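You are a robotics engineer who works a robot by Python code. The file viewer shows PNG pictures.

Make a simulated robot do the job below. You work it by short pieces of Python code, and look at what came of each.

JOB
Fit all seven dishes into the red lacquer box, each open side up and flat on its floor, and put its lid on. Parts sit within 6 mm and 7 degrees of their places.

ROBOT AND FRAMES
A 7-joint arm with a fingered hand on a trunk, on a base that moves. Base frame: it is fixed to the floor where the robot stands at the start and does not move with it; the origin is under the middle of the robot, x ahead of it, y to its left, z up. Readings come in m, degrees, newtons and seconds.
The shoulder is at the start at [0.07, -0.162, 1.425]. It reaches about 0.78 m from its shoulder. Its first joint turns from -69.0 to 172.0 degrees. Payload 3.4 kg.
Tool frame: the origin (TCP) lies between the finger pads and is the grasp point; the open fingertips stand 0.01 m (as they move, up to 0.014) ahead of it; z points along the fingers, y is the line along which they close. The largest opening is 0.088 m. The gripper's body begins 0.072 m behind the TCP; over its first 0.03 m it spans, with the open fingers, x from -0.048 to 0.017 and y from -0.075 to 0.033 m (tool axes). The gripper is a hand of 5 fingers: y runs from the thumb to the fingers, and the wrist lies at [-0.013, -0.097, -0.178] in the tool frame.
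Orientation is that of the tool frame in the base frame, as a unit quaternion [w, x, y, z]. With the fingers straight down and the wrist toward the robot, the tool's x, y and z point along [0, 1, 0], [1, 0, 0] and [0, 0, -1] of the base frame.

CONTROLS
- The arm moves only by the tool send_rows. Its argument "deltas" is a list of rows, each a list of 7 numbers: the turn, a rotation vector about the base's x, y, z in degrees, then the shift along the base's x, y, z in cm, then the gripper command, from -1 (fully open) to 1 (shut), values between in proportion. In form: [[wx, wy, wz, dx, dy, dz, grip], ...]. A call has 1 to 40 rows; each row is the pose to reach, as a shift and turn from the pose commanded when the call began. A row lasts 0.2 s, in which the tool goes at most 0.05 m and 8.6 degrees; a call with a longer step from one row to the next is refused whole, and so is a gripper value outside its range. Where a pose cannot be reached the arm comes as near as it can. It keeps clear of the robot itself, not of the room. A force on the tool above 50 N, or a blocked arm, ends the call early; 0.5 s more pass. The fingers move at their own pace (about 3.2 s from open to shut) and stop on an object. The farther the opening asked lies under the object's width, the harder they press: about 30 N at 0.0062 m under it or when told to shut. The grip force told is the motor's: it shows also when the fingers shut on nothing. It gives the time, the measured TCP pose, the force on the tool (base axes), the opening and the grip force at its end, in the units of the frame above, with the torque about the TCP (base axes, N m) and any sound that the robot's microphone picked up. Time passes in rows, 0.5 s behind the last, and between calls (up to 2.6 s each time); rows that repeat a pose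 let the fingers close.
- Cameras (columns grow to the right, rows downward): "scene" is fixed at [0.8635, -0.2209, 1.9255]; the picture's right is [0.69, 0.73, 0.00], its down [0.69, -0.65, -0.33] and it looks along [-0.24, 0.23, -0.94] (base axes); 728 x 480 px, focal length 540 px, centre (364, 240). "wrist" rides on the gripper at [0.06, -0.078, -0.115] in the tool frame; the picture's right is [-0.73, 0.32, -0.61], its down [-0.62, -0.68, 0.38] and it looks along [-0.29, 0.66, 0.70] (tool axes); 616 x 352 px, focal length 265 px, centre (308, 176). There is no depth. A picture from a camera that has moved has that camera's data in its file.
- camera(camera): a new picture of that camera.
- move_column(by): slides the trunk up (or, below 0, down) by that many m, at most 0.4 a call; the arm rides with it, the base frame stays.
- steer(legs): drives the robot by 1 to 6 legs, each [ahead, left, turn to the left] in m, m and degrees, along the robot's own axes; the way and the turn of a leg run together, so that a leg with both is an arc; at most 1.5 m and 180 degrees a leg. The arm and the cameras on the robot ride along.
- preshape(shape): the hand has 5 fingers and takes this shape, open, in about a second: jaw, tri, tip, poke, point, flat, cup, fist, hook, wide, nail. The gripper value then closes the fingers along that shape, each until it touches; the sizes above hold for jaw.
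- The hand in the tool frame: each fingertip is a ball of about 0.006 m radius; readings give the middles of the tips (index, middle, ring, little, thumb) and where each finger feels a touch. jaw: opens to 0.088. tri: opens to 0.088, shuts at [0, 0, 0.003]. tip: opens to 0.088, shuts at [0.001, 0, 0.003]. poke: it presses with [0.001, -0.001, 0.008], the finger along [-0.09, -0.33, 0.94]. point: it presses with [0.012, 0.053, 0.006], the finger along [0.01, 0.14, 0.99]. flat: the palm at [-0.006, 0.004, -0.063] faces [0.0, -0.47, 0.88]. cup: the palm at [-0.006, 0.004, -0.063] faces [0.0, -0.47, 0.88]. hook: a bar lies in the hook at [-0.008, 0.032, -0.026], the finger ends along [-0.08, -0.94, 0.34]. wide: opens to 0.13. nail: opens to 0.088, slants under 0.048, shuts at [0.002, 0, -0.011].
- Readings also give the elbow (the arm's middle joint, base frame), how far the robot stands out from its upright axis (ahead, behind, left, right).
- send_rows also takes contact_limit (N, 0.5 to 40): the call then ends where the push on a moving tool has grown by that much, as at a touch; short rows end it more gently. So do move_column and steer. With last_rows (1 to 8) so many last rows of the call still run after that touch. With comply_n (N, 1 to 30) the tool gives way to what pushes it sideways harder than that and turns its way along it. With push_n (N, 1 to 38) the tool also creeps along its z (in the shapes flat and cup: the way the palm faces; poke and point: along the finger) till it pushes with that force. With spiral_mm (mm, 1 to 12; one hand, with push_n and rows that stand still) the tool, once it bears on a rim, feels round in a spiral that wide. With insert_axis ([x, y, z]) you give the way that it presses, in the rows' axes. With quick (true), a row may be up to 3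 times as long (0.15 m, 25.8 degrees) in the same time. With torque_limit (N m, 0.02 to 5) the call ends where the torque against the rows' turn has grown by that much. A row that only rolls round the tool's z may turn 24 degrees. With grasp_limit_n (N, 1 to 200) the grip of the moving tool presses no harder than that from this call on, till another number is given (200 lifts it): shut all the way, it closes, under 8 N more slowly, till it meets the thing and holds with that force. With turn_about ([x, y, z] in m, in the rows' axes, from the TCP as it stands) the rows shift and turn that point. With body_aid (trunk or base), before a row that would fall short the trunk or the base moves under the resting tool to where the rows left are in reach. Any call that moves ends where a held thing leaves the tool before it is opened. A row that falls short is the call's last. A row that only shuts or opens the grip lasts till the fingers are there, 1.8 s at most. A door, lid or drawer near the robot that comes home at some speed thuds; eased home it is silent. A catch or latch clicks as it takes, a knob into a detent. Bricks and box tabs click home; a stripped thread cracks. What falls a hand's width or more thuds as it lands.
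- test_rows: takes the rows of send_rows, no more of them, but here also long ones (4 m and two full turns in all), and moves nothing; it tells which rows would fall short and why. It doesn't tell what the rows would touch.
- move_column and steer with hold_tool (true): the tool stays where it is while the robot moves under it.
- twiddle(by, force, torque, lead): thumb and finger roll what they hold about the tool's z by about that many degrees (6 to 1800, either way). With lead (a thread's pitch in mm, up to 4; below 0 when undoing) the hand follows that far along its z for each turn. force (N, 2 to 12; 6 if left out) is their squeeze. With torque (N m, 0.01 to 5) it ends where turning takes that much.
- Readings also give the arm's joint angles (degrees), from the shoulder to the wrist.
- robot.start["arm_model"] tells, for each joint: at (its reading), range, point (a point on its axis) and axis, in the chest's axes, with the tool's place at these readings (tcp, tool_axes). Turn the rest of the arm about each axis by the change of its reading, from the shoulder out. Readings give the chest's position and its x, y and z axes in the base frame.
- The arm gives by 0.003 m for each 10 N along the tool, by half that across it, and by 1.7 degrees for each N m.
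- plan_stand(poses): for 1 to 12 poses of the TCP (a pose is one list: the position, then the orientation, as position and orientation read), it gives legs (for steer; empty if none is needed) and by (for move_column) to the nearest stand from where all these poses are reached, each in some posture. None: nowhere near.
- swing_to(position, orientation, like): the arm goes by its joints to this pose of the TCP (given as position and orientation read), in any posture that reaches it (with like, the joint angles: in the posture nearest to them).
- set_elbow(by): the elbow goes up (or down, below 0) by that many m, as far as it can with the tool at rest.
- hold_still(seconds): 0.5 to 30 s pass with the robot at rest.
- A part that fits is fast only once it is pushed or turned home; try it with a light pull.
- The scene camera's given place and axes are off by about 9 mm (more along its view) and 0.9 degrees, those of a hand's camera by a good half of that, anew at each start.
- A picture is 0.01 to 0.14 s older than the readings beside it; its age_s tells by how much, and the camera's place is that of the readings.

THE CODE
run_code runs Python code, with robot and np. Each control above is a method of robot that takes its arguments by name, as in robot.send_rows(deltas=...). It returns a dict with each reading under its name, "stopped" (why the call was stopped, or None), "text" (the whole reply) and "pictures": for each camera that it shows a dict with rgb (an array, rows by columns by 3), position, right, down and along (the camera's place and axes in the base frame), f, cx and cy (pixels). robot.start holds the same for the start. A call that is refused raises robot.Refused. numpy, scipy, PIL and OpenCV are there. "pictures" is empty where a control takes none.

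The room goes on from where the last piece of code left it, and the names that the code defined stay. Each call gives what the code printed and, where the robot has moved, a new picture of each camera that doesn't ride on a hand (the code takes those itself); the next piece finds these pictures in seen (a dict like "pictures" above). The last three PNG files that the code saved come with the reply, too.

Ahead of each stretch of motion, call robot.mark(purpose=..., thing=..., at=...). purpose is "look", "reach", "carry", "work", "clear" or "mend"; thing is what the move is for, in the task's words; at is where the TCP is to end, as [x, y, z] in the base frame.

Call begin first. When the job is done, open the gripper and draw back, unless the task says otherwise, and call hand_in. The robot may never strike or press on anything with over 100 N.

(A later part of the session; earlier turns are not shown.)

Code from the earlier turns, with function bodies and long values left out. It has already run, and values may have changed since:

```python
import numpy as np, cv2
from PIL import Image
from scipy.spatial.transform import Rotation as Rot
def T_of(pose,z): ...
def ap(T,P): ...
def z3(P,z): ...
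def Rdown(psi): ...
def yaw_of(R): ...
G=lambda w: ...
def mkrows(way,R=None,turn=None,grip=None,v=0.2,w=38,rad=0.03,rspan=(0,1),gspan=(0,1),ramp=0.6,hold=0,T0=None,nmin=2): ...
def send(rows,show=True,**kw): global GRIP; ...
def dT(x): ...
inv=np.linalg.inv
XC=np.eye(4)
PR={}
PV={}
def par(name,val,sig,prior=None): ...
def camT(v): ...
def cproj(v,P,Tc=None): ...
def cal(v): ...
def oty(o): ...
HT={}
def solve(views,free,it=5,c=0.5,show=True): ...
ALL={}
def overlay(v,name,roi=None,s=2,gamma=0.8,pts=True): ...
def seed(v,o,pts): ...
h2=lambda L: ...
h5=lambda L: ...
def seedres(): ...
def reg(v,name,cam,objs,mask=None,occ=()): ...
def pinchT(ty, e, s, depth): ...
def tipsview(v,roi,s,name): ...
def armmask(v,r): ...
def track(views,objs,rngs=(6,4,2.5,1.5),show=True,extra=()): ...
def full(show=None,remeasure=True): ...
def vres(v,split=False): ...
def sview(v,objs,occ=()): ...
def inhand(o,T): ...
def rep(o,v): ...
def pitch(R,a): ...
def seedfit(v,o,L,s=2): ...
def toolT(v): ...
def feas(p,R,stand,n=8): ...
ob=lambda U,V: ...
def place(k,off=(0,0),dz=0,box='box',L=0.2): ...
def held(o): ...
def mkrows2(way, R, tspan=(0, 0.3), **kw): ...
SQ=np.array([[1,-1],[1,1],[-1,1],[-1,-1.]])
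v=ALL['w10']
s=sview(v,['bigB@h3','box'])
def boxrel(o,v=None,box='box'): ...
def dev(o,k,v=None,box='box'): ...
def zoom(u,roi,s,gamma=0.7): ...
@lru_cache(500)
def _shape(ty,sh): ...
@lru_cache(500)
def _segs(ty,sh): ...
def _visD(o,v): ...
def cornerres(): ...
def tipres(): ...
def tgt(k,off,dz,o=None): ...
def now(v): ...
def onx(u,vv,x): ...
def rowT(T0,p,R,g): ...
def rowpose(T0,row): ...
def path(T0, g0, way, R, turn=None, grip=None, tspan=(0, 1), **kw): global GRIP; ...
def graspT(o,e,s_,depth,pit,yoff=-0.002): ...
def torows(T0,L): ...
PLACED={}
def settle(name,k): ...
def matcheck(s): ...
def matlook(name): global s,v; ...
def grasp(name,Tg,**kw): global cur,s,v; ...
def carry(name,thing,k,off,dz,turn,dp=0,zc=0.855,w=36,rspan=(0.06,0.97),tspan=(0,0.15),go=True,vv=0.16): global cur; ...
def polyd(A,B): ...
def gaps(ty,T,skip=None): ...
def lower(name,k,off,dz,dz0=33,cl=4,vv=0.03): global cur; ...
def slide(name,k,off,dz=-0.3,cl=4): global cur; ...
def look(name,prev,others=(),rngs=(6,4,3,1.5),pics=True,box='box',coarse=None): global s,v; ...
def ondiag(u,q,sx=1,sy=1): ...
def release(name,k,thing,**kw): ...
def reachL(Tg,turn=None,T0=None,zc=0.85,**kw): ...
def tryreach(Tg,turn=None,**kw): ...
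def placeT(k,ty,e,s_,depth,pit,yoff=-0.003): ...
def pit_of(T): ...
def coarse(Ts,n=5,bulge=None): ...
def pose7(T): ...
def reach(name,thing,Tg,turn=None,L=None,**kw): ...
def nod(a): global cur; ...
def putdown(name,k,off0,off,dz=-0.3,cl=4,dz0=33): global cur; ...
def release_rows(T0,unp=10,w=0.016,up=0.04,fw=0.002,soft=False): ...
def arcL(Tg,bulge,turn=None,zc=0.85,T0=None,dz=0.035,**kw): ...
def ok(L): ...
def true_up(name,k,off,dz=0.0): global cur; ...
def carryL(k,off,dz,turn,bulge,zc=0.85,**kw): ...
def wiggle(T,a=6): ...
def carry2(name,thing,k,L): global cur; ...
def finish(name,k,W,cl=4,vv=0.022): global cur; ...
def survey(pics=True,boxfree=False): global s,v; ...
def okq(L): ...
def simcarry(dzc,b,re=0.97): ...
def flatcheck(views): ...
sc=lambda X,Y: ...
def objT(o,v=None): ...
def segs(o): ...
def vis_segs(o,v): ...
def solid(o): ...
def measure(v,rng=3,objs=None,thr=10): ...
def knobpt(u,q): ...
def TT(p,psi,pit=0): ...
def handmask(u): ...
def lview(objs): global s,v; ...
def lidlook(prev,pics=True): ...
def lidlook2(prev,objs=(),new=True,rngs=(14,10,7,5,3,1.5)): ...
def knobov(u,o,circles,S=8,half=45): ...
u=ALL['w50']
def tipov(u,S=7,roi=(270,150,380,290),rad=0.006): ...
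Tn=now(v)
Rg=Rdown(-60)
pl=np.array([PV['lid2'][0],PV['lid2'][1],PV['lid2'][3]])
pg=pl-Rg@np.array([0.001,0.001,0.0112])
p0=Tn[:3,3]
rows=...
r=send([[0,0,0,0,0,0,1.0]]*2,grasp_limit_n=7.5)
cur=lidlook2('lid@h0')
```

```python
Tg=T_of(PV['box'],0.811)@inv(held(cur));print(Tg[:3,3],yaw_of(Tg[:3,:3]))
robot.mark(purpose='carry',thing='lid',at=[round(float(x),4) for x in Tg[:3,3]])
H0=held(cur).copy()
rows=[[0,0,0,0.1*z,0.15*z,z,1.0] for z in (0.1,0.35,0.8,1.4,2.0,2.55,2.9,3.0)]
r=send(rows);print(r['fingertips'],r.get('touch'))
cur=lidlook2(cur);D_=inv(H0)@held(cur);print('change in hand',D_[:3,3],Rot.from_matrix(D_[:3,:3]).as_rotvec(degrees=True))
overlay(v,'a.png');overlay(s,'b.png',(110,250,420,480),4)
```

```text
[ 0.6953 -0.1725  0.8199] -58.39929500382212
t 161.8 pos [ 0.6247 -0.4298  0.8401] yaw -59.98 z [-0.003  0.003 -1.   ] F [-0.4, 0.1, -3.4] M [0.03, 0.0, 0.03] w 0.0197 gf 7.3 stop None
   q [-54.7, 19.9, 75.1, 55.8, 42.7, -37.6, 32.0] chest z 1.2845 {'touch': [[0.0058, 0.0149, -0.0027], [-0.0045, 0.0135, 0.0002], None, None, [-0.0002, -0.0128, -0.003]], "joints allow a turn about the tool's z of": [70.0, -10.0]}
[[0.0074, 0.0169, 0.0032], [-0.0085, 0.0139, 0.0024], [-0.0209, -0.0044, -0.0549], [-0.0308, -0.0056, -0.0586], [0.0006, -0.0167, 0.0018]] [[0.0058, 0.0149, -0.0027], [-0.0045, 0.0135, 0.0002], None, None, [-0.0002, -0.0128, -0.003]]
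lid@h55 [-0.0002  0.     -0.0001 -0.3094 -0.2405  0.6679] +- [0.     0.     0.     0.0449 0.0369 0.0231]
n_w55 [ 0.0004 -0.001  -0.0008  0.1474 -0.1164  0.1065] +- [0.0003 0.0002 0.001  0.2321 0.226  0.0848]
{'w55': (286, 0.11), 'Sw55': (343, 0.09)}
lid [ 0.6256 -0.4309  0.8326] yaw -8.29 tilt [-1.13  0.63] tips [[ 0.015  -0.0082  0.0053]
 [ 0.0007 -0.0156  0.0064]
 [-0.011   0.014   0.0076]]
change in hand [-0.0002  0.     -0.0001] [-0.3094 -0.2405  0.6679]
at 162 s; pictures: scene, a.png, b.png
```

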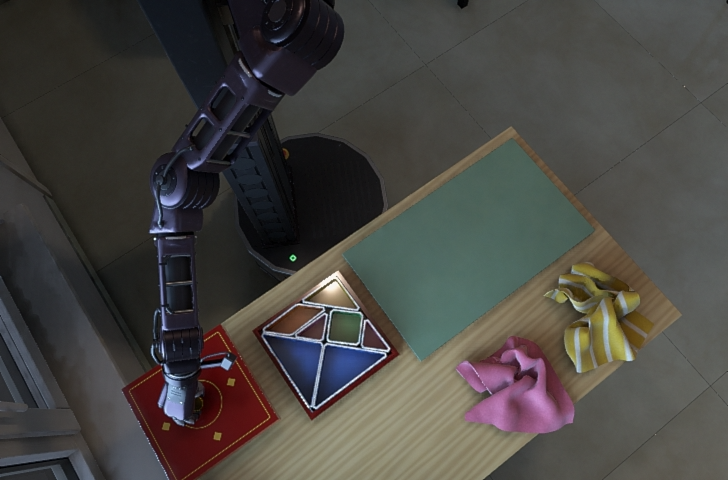

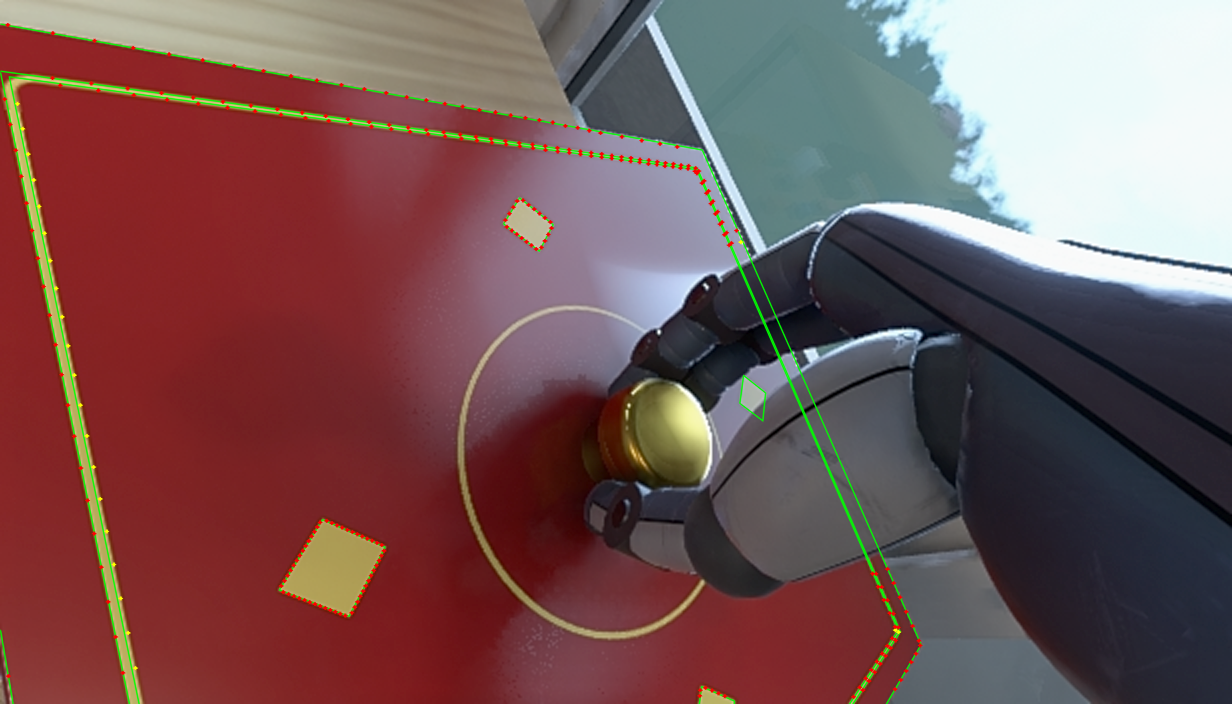

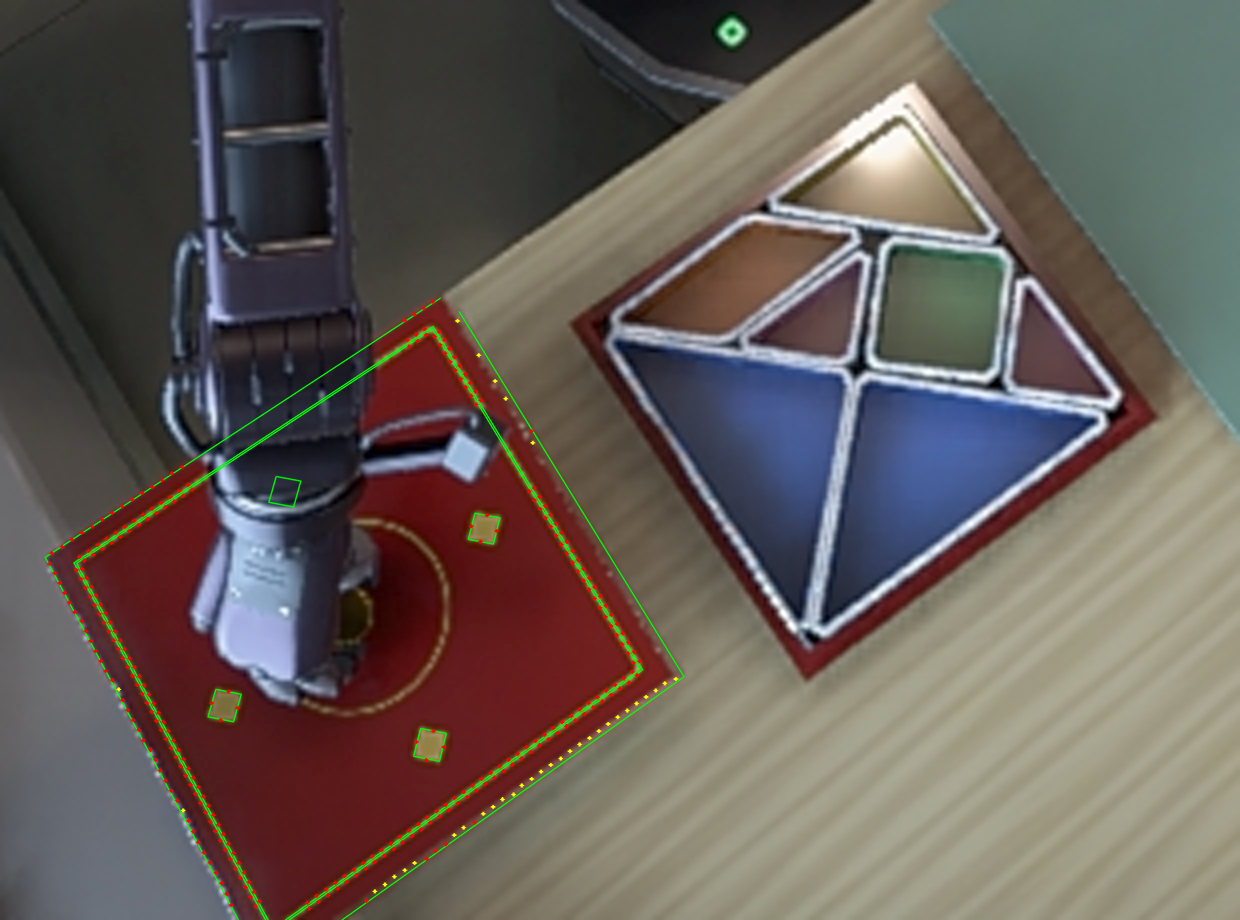

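```python
Tn=now(v);Th=T_of(PV['box'],0.849)@inv(held(cur));p0=Tn[:3,3];ph=Th[:3,3];zt=0.874
L=path(Tn,1.0,[np.r_[p0[:2]+[0.003,0.008],zt],np.r_[ph[:2]-[0.003,0.01],zt],ph],Th[:3,:3],v=0.11,rad=0.025,ramp=0.8,tspan=(0,0.4))
rows=torows(Tn,L);t_=robot.test_rows(deltas=rows)['text'];print(t_[:200])
Bi=inv(T_of(PV['box'],0))
for T,g in L[:10]:
    c=ap(Bi@T@held(cur),z3(SQ*0.1104,-0.0386));print(c[:,1].max().round(3),c[:,2].min().round(3),end=' | ')
assert t_.startswith('every row')
H0=held(cur).copy()
r=send(rows);print(r['fingertips'],r.get('touch'))
cur=lidlook2(cur);D_=inv(H0)@held(cur);print('change in hand',D_[:3,3],Rot.from_matrix(D_[:3,:3]).as_rotvec(degrees=True))
def rel():
    T=inv(T_of(PV['box'],0))@objT(cur,v);print('lid in box frame: top',T[:3,3],'skirt bottom centre',ap(T,[[0,0,-0.0386]])[0],'rot',Rot.from_matrix(T[:3,:3]).as_rotvec(degrees=True))
rel()
overlay(v,'a.png');overlay(s,'b.png',(220,240,430,440),5)
```

```text
18 rows, max step [0.1978 0.0212]
every row is in reach
fingertips at the last pose, as now bent (base frame): [[0.71, -0.184, 0.852], [0.697, -0.189, 0.853], [0.677, -0.182, 0.911], [0.668, -0.186, 0.915], [0.687, -0.16, 0.854]]
-0.152 0.794 | -0.15 0.802 | -0.146 0.814 | -0.131 0.824 | -0.11 0.825 | -0.089 0.826 | -0.068 0.826 | -0.048 0.826 | -0.027 0.826 | -0.006 0.826 | t 165.8 pos [ 0.6952 -0.1738  0.8559] yaw -58.80 z [-0.026  0.011 -1.   ] F [-0.2, -0.4, -3.5] M [-0.04, -0.02, 0.02] w 0.0196 gf 7.7 stop None
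   q [-45.4, 13.1, 55.8, 109.2, 8.2, -78.1, 74.5] chest z 1.2849 {'touch': [[0.0054, 0.0155, -0.0024], [-0.0056, 0.0123, -0.0002], None, None, [0.0007, -0.0133, -0.0024]], "joints allow a turn about the tool's z of": [0.0, -50.0]}
[[0.0074, 0.0169, 0.0032], [-0.0085, 0.0139, 0.0024], [-0.0209, -0.0044, -0.0549], [-0.0308, -0.0056, -0.0586], [0.0006, -0.0167, 0.0018]] [[0.0054, 0.0155, -0.0024], [-0.0056, 0.0123, -0.0002], None, None, [0.0007, -0.0133, -0.0024]]
lid@h56 [-0.      0.     -0.      0.0571 -0.1932  0.1697] +- [0.     0.     0.     0.0556 0.0444 0.0237]
n_w56 [-0.0006 -0.0004 -0.0027  0.1476 -0.1762  0.0625] +- [0.0002 0.0002 0.0008 0.2844 0.2576 0.0939]
{'w56': (266, 0.12), 'Sw56': (374, 0.13)}
lid [ 0.6956 -0.1752  0.8501] yaw -6.81 tilt [-0.09  0.05] tips [[ 0.0151 -0.0083  0.0053]
 [ 0.0007 -0.0157  0.0064]
 [-0.0109  0.014   0.0076]]
change in hand [-0.  0. -0.] [ 0.0571 -0.1932  0.1697]
lid in box frame: top [-0.0007 -0.002   0.8501] skirt bottom centre [-0.0007 -0.0021  0.8115] rot [-0.0424 -0.092   0.3596]
at 166 s; pictures: scene, a.png, b.png
```

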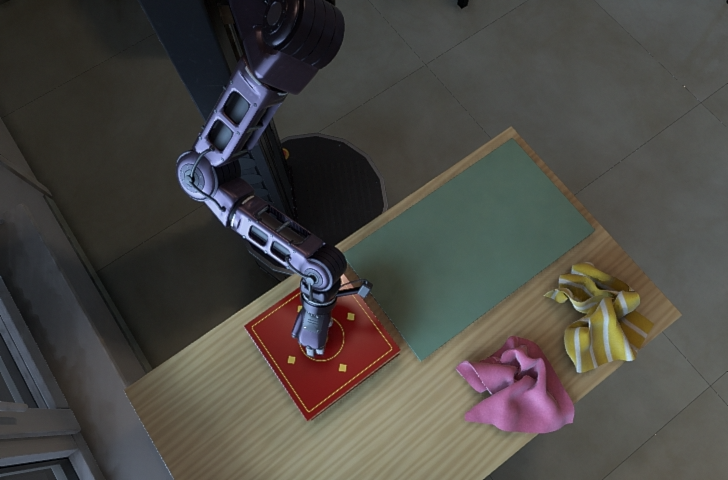

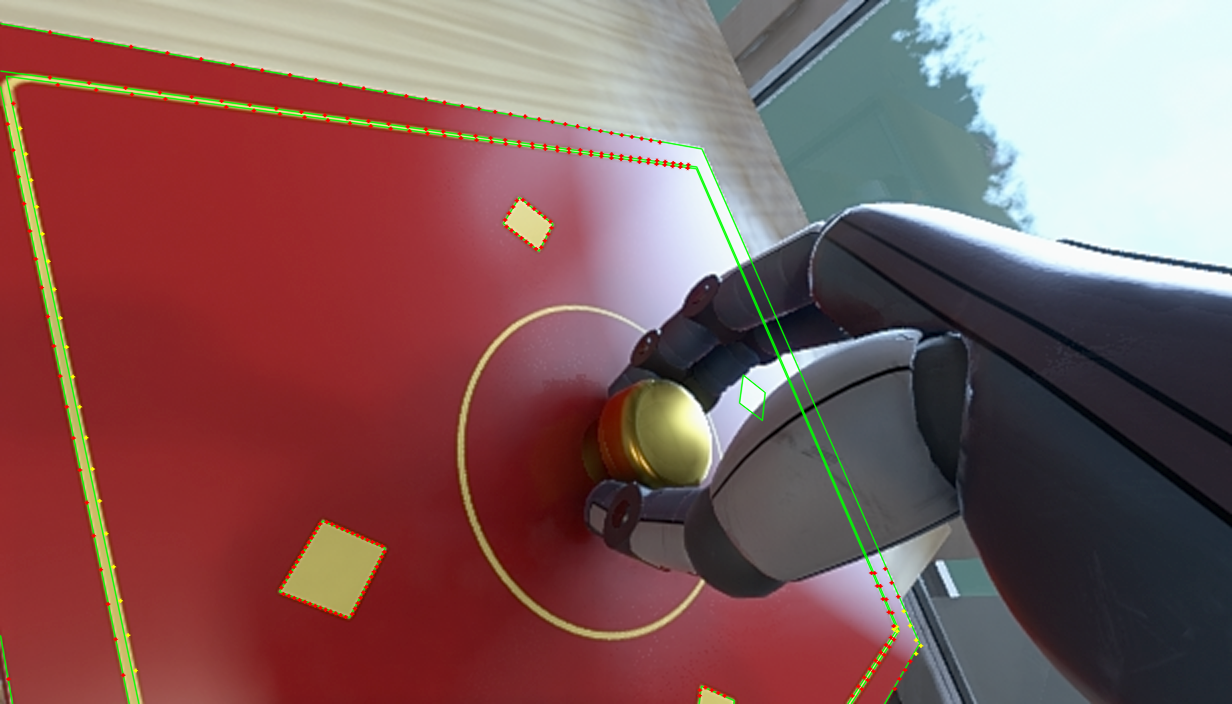

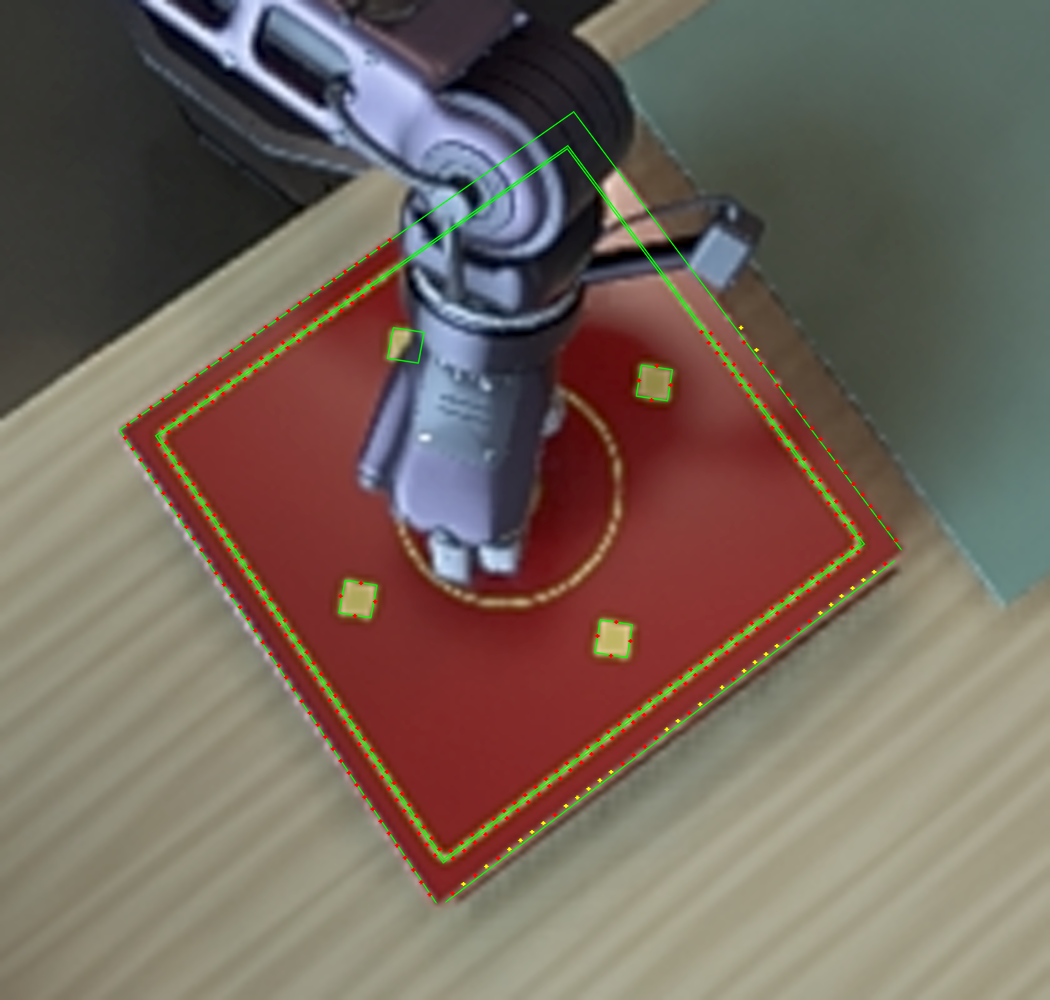

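```python
print([j['range'] for j in robot.start['arm_model']['joints']] if 'joints' in robot.start['arm_model'] else robot.start['arm_model'])
B0=PV['box'].copy();print(B0,PR['box'],[ (k,PV[k]) for k in PV if k.startswith('box')])
for n in('Sw52','Sw53','Sw54','Sw55'):
    u=dict(ALL[n]);u['objs']=['box'];u['occ']=list(PLACED);u['M']=[]
    for rng in(2,1.5,1.2):
        measure(u,rng);solve([u],['box'],show=False)
    print(n,PV['box'],len(vres(u)),np.median(np.abs(vres(u))));PV['box'][:]=B0
overlay(u,'b.png',(220,240,430,440),5)
Tn=now(v)
for z in(0.829,0.811,0.805):
    Th=T_of(PV['box'],z)@inv(held(cur));L=path(Tn,1.0,[Th[:3,3]],Th[:3,:3],v=0.02);print(okq(L))
```

```text
{'at': [-13.03, -6.28, -63.41, 99.58, -46.68, -80.21, 60.58], 'range': [[-66.0, 170.0], [-23.0, 147.0], [-147.0, 147.0], [2.0, 144.0], [-164.0, 164.0], [-81.0, 81.0], [-172.0, 172.0]], 'point': [[0.0707, -0.0946, 0.0], [0.0707, -0.1611, 0.0], [0.0499, -0.151, -0.0897], [0.0144, -0.1021, -0.2993], [0.0511, -0.0231, -0.3136], [0.1379, 0.1293, -0.2861], [0.171, 0.1292, -0.3301]], 'axis': [[0.0, -1.0, 0.0004], [-0.9741, 0.0001, 0.226], [-0.2247, 0.1089, -0.9683], [0.8601, -0.4449, -0.2496], [0.489, 0.8584, 0.155], [0.6958, -0.4911, 0.5241], [0.6015, -0.0004, -0.7989]], 'slides': [False, False, False, False, False, False, False], 'tcp': [0.2347, 0.1418, -0.464], 'tool_axes': [[0.0, 1.0, -0.0005], [1.0, 0.0, -0.0004], [-0.0004, -0.0005, -1.0]]}
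[ 0.6966 -0.1732 -7.172 ] (array([ 0.6991, -0.1722, -7.1315]), array([0.02, 0.02, 5.  ])) [('box', array([ 0.6966, -0.1732, -7.172 ])), ('boxd', array([0.1005, 0.1051, 0.7861, 0.767 , 0.1109]))]
Sw52 [ 0.6965 -0.1732 -7.2203] 132 0.18215923216898636
Sw53 [ 0.6965 -0.1732 -7.1898] 131 0.17655015587383438
Sw54 [ 0.6965 -0.1732 -7.1951] 131 0.16347346177155067
Sw55 [ 0.6965 -0.1731 -7.2605] 130 0.18239239653940081
every row is in reach
every row is in reach
every row is in reach
at 166 s; pictures: scene, b.png
```

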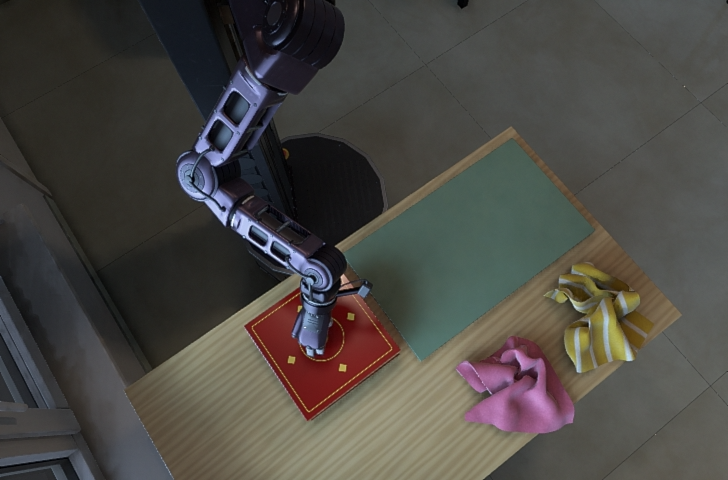

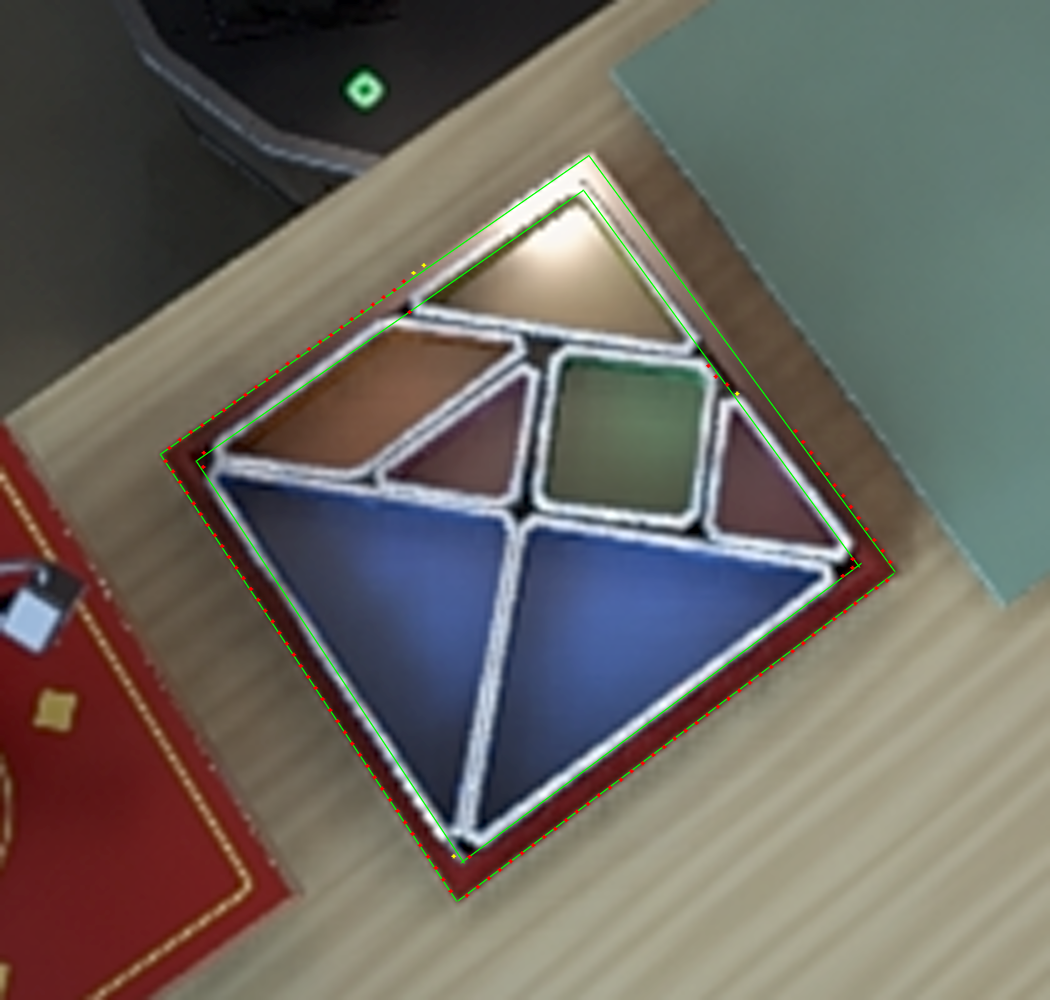

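```python
Tn=now(v);Th=T_of(PV['box'],0.829)@inv(held(cur))
L=path(Tn,1.0,[np.r_[Th[:2,3],Tn[2,3]-0.008],Th[:3,3]],Th[:3,:3],v=0.022,ramp=0.3,rad=0.004,rspan=(0,0.5),tspan=(0,0.5))
r=send(torows(Tn,L),contact_limit=3);print(r['fingertips'],r.get('touch'))
cur=lidlook2(cur);rel()
overlay(s,'b.png',(220,240,430,440),5)
```

```text
7 rows, max step [0.1377 0.004 ]
t 167.6 pos [ 0.6978 -0.1712  0.8347] yaw -59.27 z [-0.025  0.014 -1.   ] F [0.4, -0.3, -2.6] M [0.01, 0.05, 0.01] w 0.0196 gf 7.7 stop None
   q [-43.1, 12.7, 54.1, 105.3, 5.8, -75.4, 75.1] chest z 1.2849 {'touch': [[0.0071, 0.0152, -0.0024], [-0.005, 0.0138, -0.0002], None, None, [0.0005, -0.0135, -0.0014]], "joints allow a turn about the tool's z of": [10.0, -50.0]}
[[0.0074, 0.0169, 0.0032], [-0.0085, 0.0139, 0.0024], [-0.0209, -0.0044, -0.0549], [-0.0308, -0.0056, -0.0586], [0.0006, -0.0167, 0.0018]] [[0.0071, 0.0152, -0.0024], [-0.005, 0.0138, -0.0002], None, None, [0.0005, -0.0135, -0.0014]]
lid@h57 [-0.     -0.     -0.     -0.0448  0.0429  0.0503] +- [0.     0.     0.     0.0557 0.0441 0.0234]
n_w57 [-0.0017  0.0001 -0.0024  0.1592 -0.1678 -0.0291] +- [0.0002 0.0002 0.0009 0.2821 0.2575 0.0934]
{'w57': (269, 0.12), 'Sw57': (368, 0.13)}
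lid [ 0.6969 -0.1731  0.8287] yaw -7.16 tilt [ 0.22 -0.12] tips [[ 0.0151 -0.0083  0.0053]
 [ 0.0007 -0.0157  0.0064]
 [-0.0109  0.0141  0.0077]]
lid in box frame: top [0.0003 0.0002 0.8287] skirt bottom centre [0.0002 0.0003 0.7901] rot [0.0966 0.2292 0.0103]
at 168 s; pictures: scene, b.png
```

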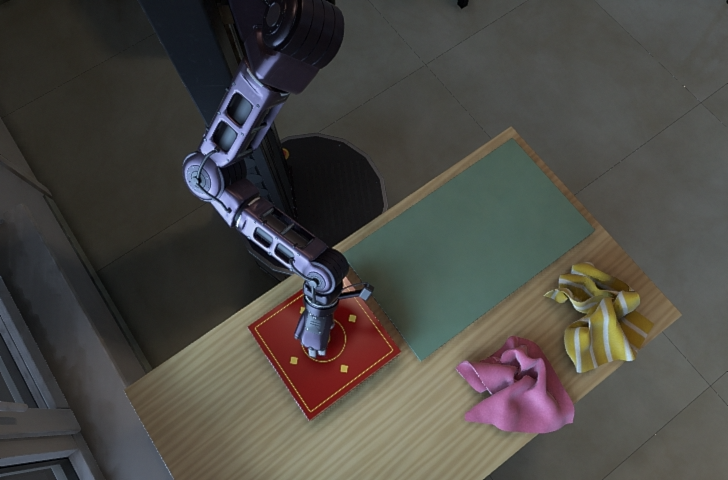

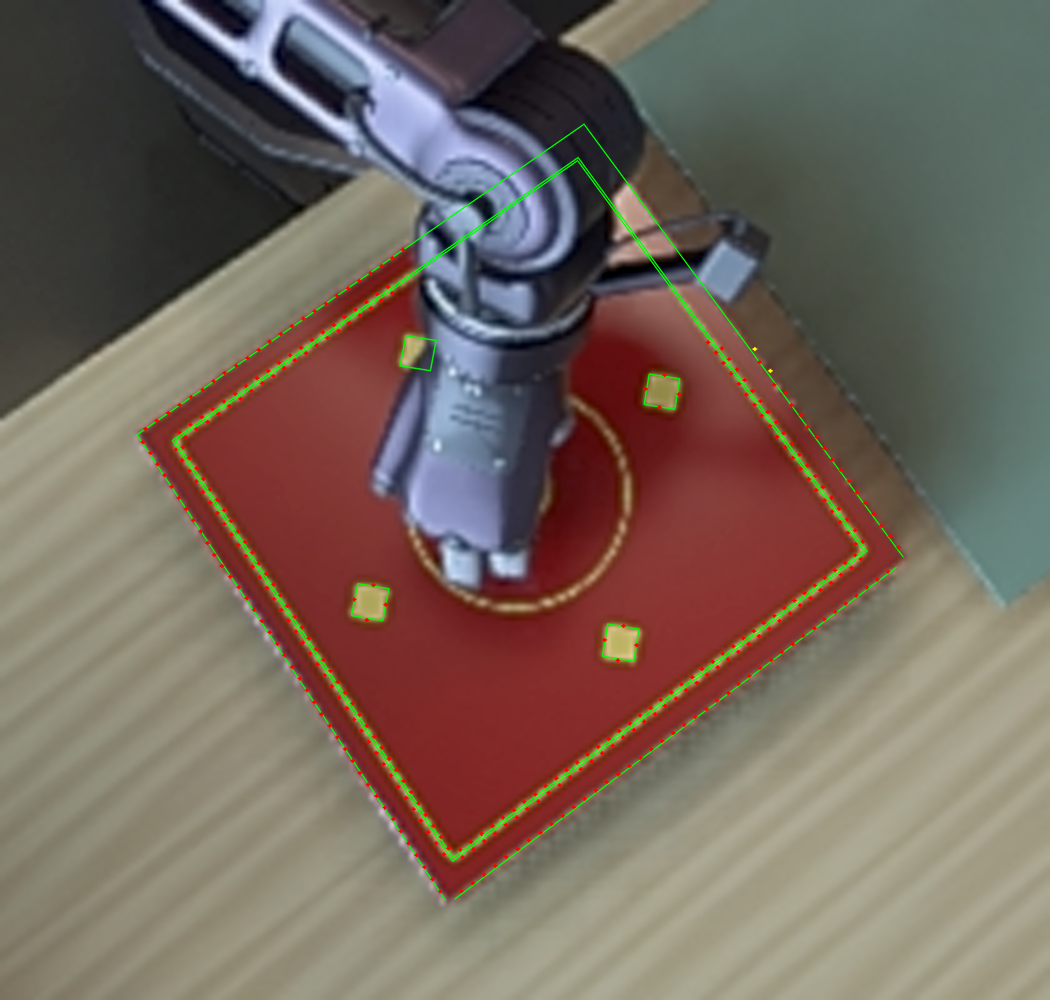

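```python
zs=np.r_[np.arange(0.2,1.21,0.25),np.arange(1.4,2.75,0.17)]
rows=[[0,0,0,-0.02*min(1,z/0.4),-0.02*min(1,z/0.4),-float(z),1.0] for z in zs]
H0=held(cur).copy()
r=send(rows,contact_limit=5);print(r['text'])
cur=lidlook2(cur);rel();D_=inv(H0)@held(cur);print('change in hand',D_[:3,3],Rot.from_matrix(D_[:3,:3]).as_rotvec(degrees=True))
overlay(v,'a.png');overlay(s,'b.png',(220,240,430,440),5)
```

```text
t 170.3 pos [ 0.6958 -0.1716  0.8175] yaw -59.27 z [-0.025  0.014 -1.   ] F [-0.6, -0.5, -1.7] M [0.0, 0.03, 0.02] w 0.0203 gf 7.9 stop stopped in row 11: the force on the tool changed by as much as was asked; the commanded pose now lies on the row's line, as far along as the tool got
   q [-41.7, 12.4, 53.0, 102.0, 4.3, -72.6, 75.3] chest z 1.2848 {'touch': [[0.0065, 0.0144, -0.0029], [-0.0048, 0.0116, 0.0028], None, None, [0.0002, -0.014, -0.0033]], "joints allow a turn about the tool's z of": [10.0, -50.0], 'stopped in row 11': "the force on the tool changed by as much as was asked; the commanded pose now lies on the row's line, as far along as the tool got"}
clock: 170.3
position: [0.6958, -0.1716, 0.8175]
orientation: [-0.01, 0.964, 0.265, -0.01]
force: [-0.6, -0.5, -1.7]
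moment: [0.0, 0.03, 0.02]
grip_width: 0.0203
grip_force: 7.9
shape: tri
fingertips: [[0.0071, 0.0151, 0.0034], [-0.0085, 0.0139, 0.0024], [-0.0202, -0.003, -0.0547], [-0.0308, -0.0056, -0.0586], [0.0006, -0.0167, 0.0018]]
touch: [[0.0065, 0.0144, -0.0029], [-0.0048, 0.0116, 0.0028], -, -, [0.0002, -0.014, -0.0033]]
joint angles: [-41.7, 12.4, 53.0, 102.0, 4.3, -72.6, 75.3]
elbow: [0.3834, -0.1157, 1.0502]
joints allow a turn about the tool's z of: [10.0, -50.0]
trunk travel left (down, up): [-0.771, 0.169]
robot x, y, heading: [0.2419, 0.1246, 55.2]
stands out: [0.261, 0.261, 0.261, 0.582]
chest position: [0.2462, 0.119, 1.2848]
chest axes: [[0.5722, 0.8201, 0.0012], [-0.8201, 0.5721, 0.0022], [0.0011, -0.0022, 1.0]]
stopped in row 11: the force on the tool changed by as much as was asked; the commanded pose now lies on the row's line, as far along as the tool got
lid@h58 [-0.0003  0.0003  0.0005  0.011   0.1581 -0.0137] +- [0.     0.     0.0001 0.0599 0.0459 0.0235]
n_w58 [-0.001   0.0002 -0.002   0.1442 -0.1817  0.0685] +- [0.0002 0.0002 0.0009 0.2819 0.2584 0.0938]
{'w58': (265, 0.12), 'Sw58': (367, 0.12)}
lid [ 0.6971 -0.1731  0.813 ] yaw -7.22 tilt [ 0.33 -0.03] tips [[ 0.014  -0.0074  0.0047]
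 [ 0.001  -0.016   0.0059]
 [-0.0106  0.0137  0.0071]]
lid in box frame: top [0.0005 0.0002 0.813 ] skirt bottom centre [0.0002 0.0002 0.7744] rot [-0.009   0.3344 -0.0506]
change in hand [-0.0003  0.0003  0.0005] [ 0.011   0.1581 -0.0137]
at 170 s; pictures: scene, a.png, b.png
```

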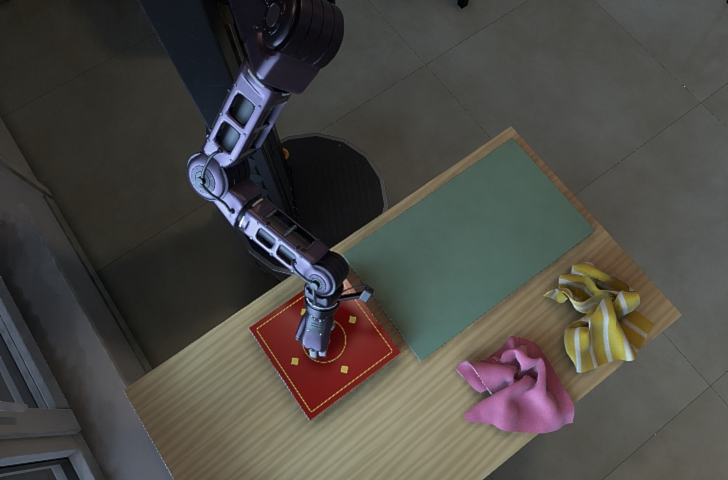

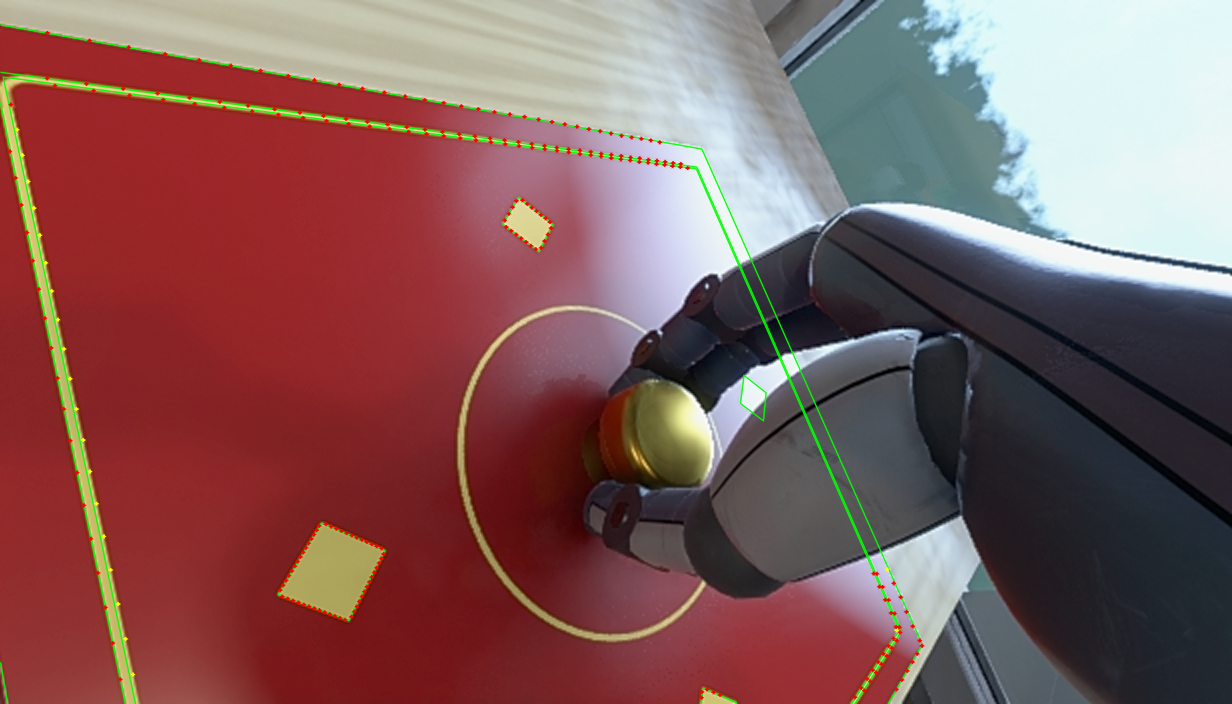

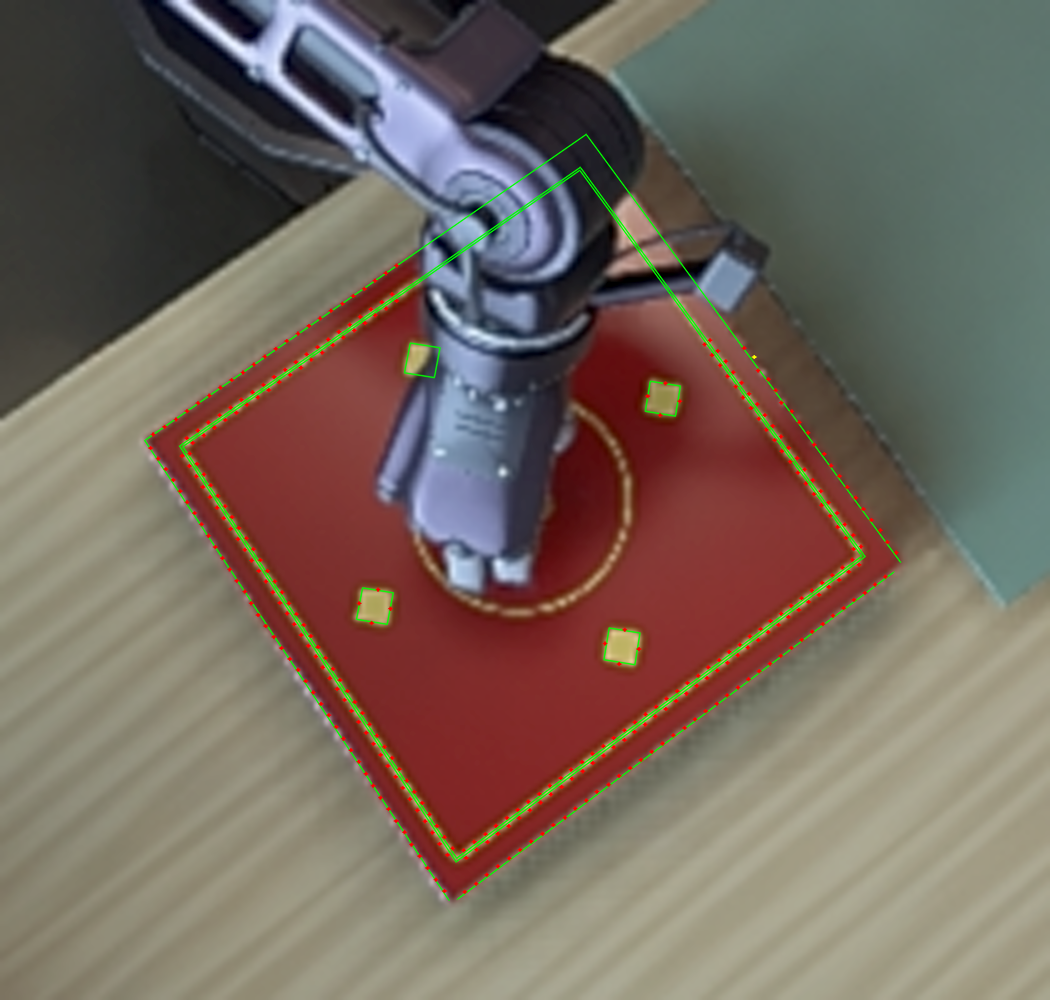

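```python
robot.mark(purpose='work',thing='lid',at=[round(float(x),4) for x in now(v)[:3,3]-[0,0,0.001]])
r=send([[0,0,0,0,0,0,1.0]]*6,push_n=10);print(r['text'])
cur=lidlook2(cur);rel()
overlay(v,'a.png')
```

```text
t 171.7 pos [ 0.6973 -0.1716  0.8163] yaw -59.27 z [-0.022  0.011 -1.   ] F [0.4, 1.0, 8.1] M [0.0, 0.0, 0.02] w 0.0204 gf 7.2 stop None
   q [-41.6, 12.3, 53.0, 101.6, 4.1, -72.0, 75.3] chest z 1.2844 {'mean force': [0.92, 0.24, 5.65], 'touch': [[0.0077, 0.0161, 0.0022], [-0.0064, 0.0102, 0.0058], None, None, [0.0014, -0.0156, 0.0025]], "joints allow a turn about the tool's z of": [10.0, -50.0]}
clock: 171.7
position: [0.6973, -0.1716, 0.8163]
orientation: [-0.008, 0.964, 0.265, -0.009]
force: [0.4, 1.0, 8.1]
mean force: [0.92, 0.24, 5.65]
moment: [0.0, 0.0, 0.02]
grip_width: 0.0204
grip_force: 7.2
shape: tri
fingertips: [[0.0071, 0.0148, 0.0023], [-0.0078, 0.0125, 0.0036], [-0.0202, -0.003, -0.0547], [-0.0308, -0.0056, -0.0586], [0.0006, -0.0167, 0.0018]]
touch: [[0.0077, 0.0161, 0.0022], [-0.0064, 0.0102, 0.0058], -, -, [0.0014, -0.0156, 0.0025]]
joint angles: [-41.6, 12.3, 53.0, 101.6, 4.1, -72.0, 75.3]
elbow: [0.3834, -0.1157, 1.0502]
joints allow a turn about the tool's z of: [10.0, -50.0]
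trunk travel left (down, up): [-0.771, 0.169]
robot x, y, heading: [0.2419, 0.1246, 55.2]
stands out: [0.261, 0.261, 0.261, 0.582]
chest position: [0.2432, 0.1181, 1.2844]
chest axes: [[0.5721, 0.8201, 0.0011], [-0.8202, 0.5721, 0.0011], [0.0003, -0.0015, 1.0]]
lid@h59 [-0.0001  0.0004  0.0007  0.0694  0.2475 -0.1162] +- [0.     0.     0.0001 0.0605 0.0464 0.0235]
n_w59 [ 0.0003 -0.001  -0.0021  0.159  -0.1762  0.0811] +- [0.0002 0.0002 0.0009 0.282  0.2584 0.094 ]
{'w59': (264, 0.12), 'Sw59': (366, 0.11)}
lid [ 0.6971 -0.1731  0.813 ] yaw -7.23 tilt [ 0.29 -0.04] tips [[ 0.0139 -0.0075  0.0051]
 [ 0.0007 -0.0148  0.0041]
 [-0.0106  0.0133  0.0064]]
lid in box frame: top [0.0005 0.0002 0.813 ] skirt bottom centre [0.0003 0.0002 0.7744] rot [ 0.0069  0.2928 -0.0531]
at 172 s; pictures: scene, a.png
```

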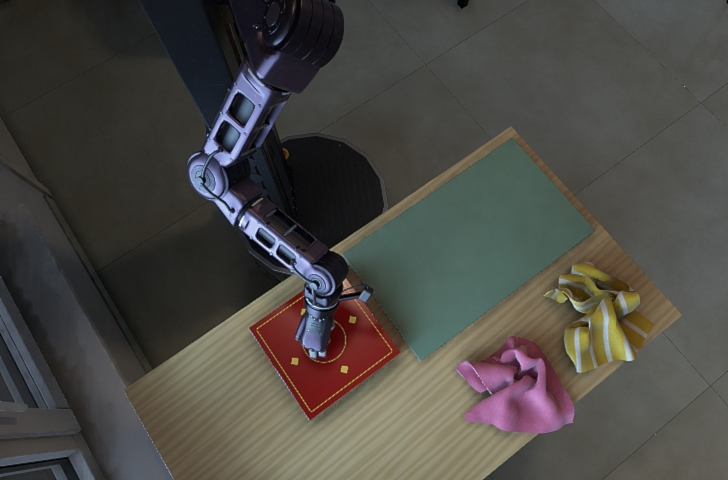

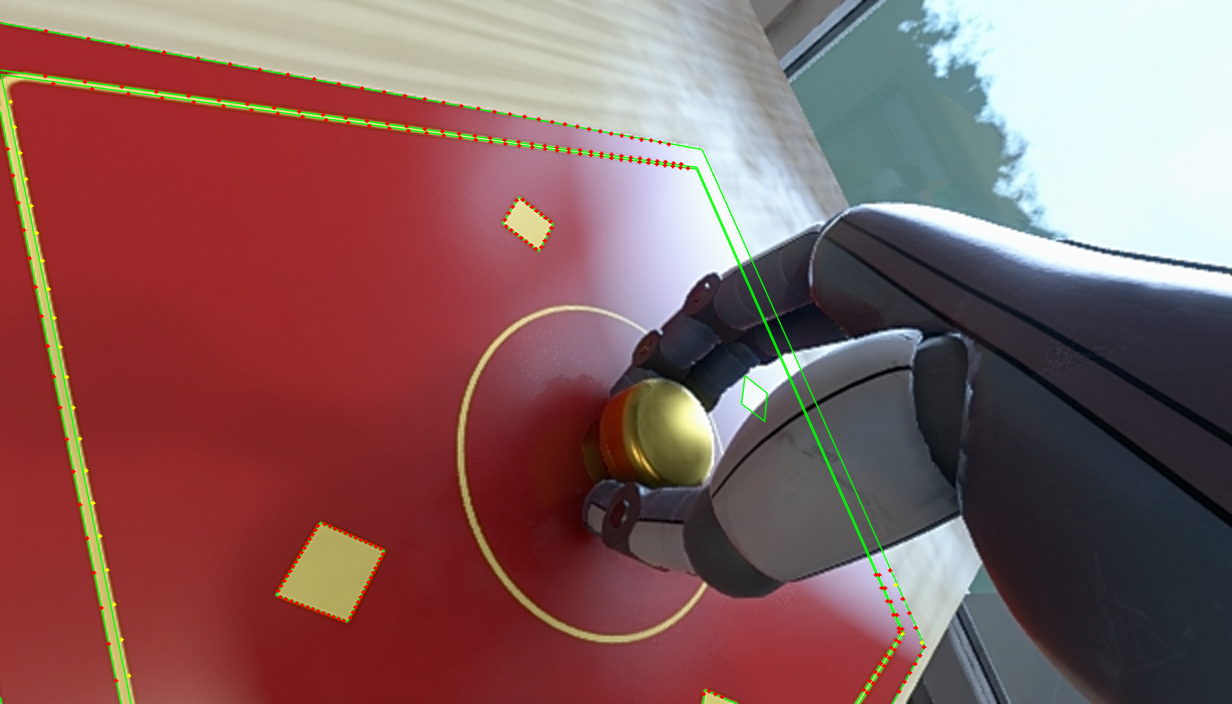

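```python
Tn=now(v);p0=Tn[:3,3]
def leave(pe,psi,pit=0):
    L=[]
    for z in(0.0015,0.003,0.004,0.005,0.0065):
        T=Tn.copy();T[2,3]+=z;L.append((T,-1.0))
    L+=path(L[-1][0],-1.0,[p0+[0,0,0.06],np.array(pe)],pitch(Rdown(psi),pit),grip=-1.0,v=0.15,rad=0.028,ramp=0.8,rspan=(0.12,1),tspan=(0.3,1))
    return L
for pe,psi in[((0.65,0.06,0.92),-35),((0.65,0.06,0.92),-20),((0.66,0.04,0.92),-10),((0.70,0.08,0.92),-30),((0.70,0.08,0.92),-15),((0.62,0.02,0.92),0)]:
    L=leave(pe,psi);print(pe,psi,len(L),okq(L))
    Tc=L[-1][0]@XC@dT(PV['cw']);print('   cam',Tc[:3,3].round(3),cproj(v,ap(T_of(PV['box'],0),z3(SQ*0.111,0.773)),Tc).round().tolist())
```

```text
(0.65, 0.06, 0.92) -35 19 every row is in reach
   cam [0.623 0.152 1.023] [[397.0, 173.0], [306.0, 136.0], [316.0, 305.0], [426.0, 299.0]]
(0.65, 0.06, 0.92) -20 19 every row is in reach
   cam [0.601 0.142 1.023] [[419.0, 222.0], [331.0, 166.0], [308.0, 336.0], [433.0, 368.0]]
(0.66, 0.04, 0.92) -10 18 every row is in reach
   cam [0.597 0.112 1.023] [[425.0, 261.0], [334.0, 186.0], [279.0, 366.0], [425.0, 433.0]]
(0.7, 0.08, 0.92) -30 20 every row is in reach
   cam [0.666 0.169 1.023] [[418.0, 215.0], [329.0, 179.0], [333.0, 367.0], [446.0, 357.0]]
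(0.7, 0.08, 0.92) -15 20 every row is in reach
   cam [0.644 0.157 1.023] [[436.0, 271.0], [346.0, 211.0], [313.0, 414.0], [449.0, 447.0]]
(0.62, 0.02, 0.92) 0 18 would fall short: row 18 (row 18: joint 4 at its end (1 is at the shoulder); short by 0.005 m and 1.0 degrees; the last pose is in
   cam [0.546 0.08  1.023] [[428.0, 272.0], [342.0, 180.0], [265.0, 324.0], [408.0, 442.0]]
at 172 s; pictures: scene
```

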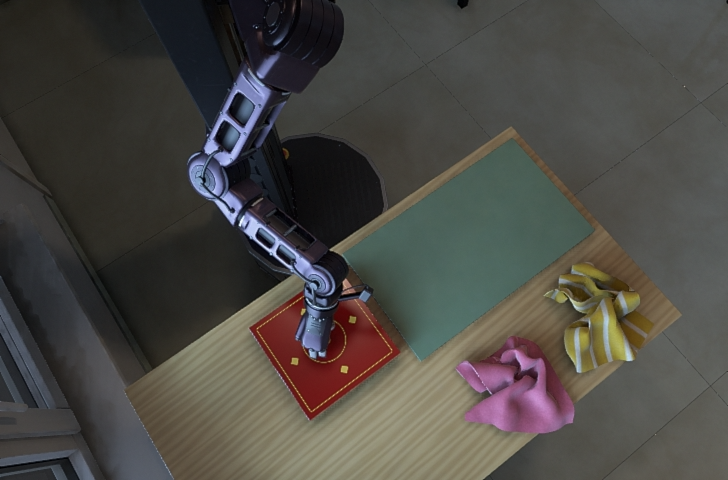

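```python
pe=(0.66,0.04,0.91);L=leave(pe,-38);rows=torows(Tn,L);t_=robot.test_rows(deltas=rows)['text'];assert t_.startswith('every row'),t_
print(np.round(rows,2)[:12])
robot.mark(purpose='clear',thing='lid',at=list(pe))
r=send(rows);print(r['text'])
par('lid3',[0.6971,-0.1731,-7.23,0.8125],[0.02,0.02,10,0.01])
lview(['lid3']);par('n_'+v['name'],np.zeros(6),[0.0015]*3+[0.3]*3);track([v,s],['lid3'],(8,5,3,1.5))
print('box',PV['box'])
Image.fromarray(cv2.resize(v['rgb'],None,fx=2,fy=2,interpolation=cv2.INTER_CUBIC)).save('a.png')
c=cv2.resize(v['rgb'][110:330,240:360],None,fx=6,fy=6,interpolation=cv2.INTER_CUBIC);c=np.ascontiguousarray((255*(c/255.)**0.55).astype(np.uint8));c1=c.copy()
for z,col in((0.761,(0,255,255)),(0.773,(0,255,0)),(PV['lid3'][3],(255,255,0))):
    P=np.c_[np.linspace(-0.111,0.111,25),np.full(25,0.111),np.full(25,z)]
    for q in (cproj(v,ap(T_of(PV['box'],0),P))-[240,110])*6-0.5:cv2.circle(c,tuple(map(int,np.round(q))),2,col,-1)
Image.fromarray(np.hstack([c1,c])).save('b.png')
overlay(s,'c.png',(220,240,430,440),5,pts=False)
```

```text
18 rows, max step [2.7048 0.0295]
[[ 0.    0.    0.    0.    0.    0.15 -1.  ]
 [ 0.    0.    0.    0.    0.    0.3  -1.  ]
 [ 0.    0.    0.    0.    0.    0.4  -1.  ]
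 [ 0.    0.    0.    0.    0.    0.5  -1.  ]
 [ 0.    0.    0.    0.    0.    0.65 -1.  ]
 [ 0.    0.    0.    0.    0.    1.02 -1.  ]
 [ 0.    0.    0.    0.    0.    2.12 -1.  ]
 [-0.    0.    0.12 -0.01  0.05  3.94 -1.  ]
 [-0.01 -0.02  2.45 -0.24  1.38  5.96 -1.  ]
 [-0.08 -0.17  5.15 -0.72  4.21  6.58 -1.  ]
 [-0.14 -0.34  7.85 -1.21  7.09  6.97 -1.  ]
 [-0.2  -0.5  10.55 -1.7   9.96  7.37 -1.  ]]
t 178.2 pos [0.6606 0.0406 0.9029] yaw -38.30 z [ 0.  0. -1.] F [0.5, 0.0, -0.1] M [0.01, 0.0, 0.01] w 0.0864 gf 0.1 stop None
   q [73.7, -7.2, 139.2, 138.8, -2.5, -55.5, -70.0] chest z 1.283 {"joints allow a turn about the tool's z of": [40.0, -20.0]}
clock: 178.2
position: [0.6606, 0.0406, 0.9029]
orientation: [0.0, 0.9, 0.436, 0.0]
force: [0.5, 0.0, -0.1]
moment: [0.01, 0.0, 0.01]
grip_width: 0.0864
grip_force: 0.1
shape: tri
fingertips: [[0.0071, 0.0501, 0.0026], [-0.0069, 0.0493, 0.0036], [-0.0213, -0.0057, -0.0462], [-0.0308, -0.0069, -0.0521], [-0.0003, -0.0507, 0.0009]]
joint angles: [73.7, -7.2, 139.2, 138.8, -2.5, -55.5, -70.0]
elbow: [0.5662, 0.3336, 1.1774]
joints allow a turn about the tool's z of: [40.0, -20.0]
trunk travel left (down, up): [-0.771, 0.169]
robot x, y, heading: [0.2419, 0.1246, 55.2]
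stands out: [0.433, 0.261, 0.261, 0.451]
chest position: [0.2459, 0.1206, 1.283]
chest axes: [[0.5721, 0.8202, -0.0004], [-0.8202, 0.5721, 0.0014], [0.0014, -0.0004, 1.0]]
lid3 [ 0.6971 -0.1731 -7.2586  0.8135] +- [0.0002 0.0001 0.0862 0.0009]
n_w60 [-0.0027  0.0022 -0.0019 -0.1751 -0.0135  0.1051] +- [0.0005 0.0007 0.001  0.1795 0.1334 0.154 ]
{'w60': (124, 0.27), 'Sw60': (450, 0.13)}
box [ 0.6966 -0.1732 -7.172 ]
at 178 s; pictures: scene, a.png, b.png, c.png
```

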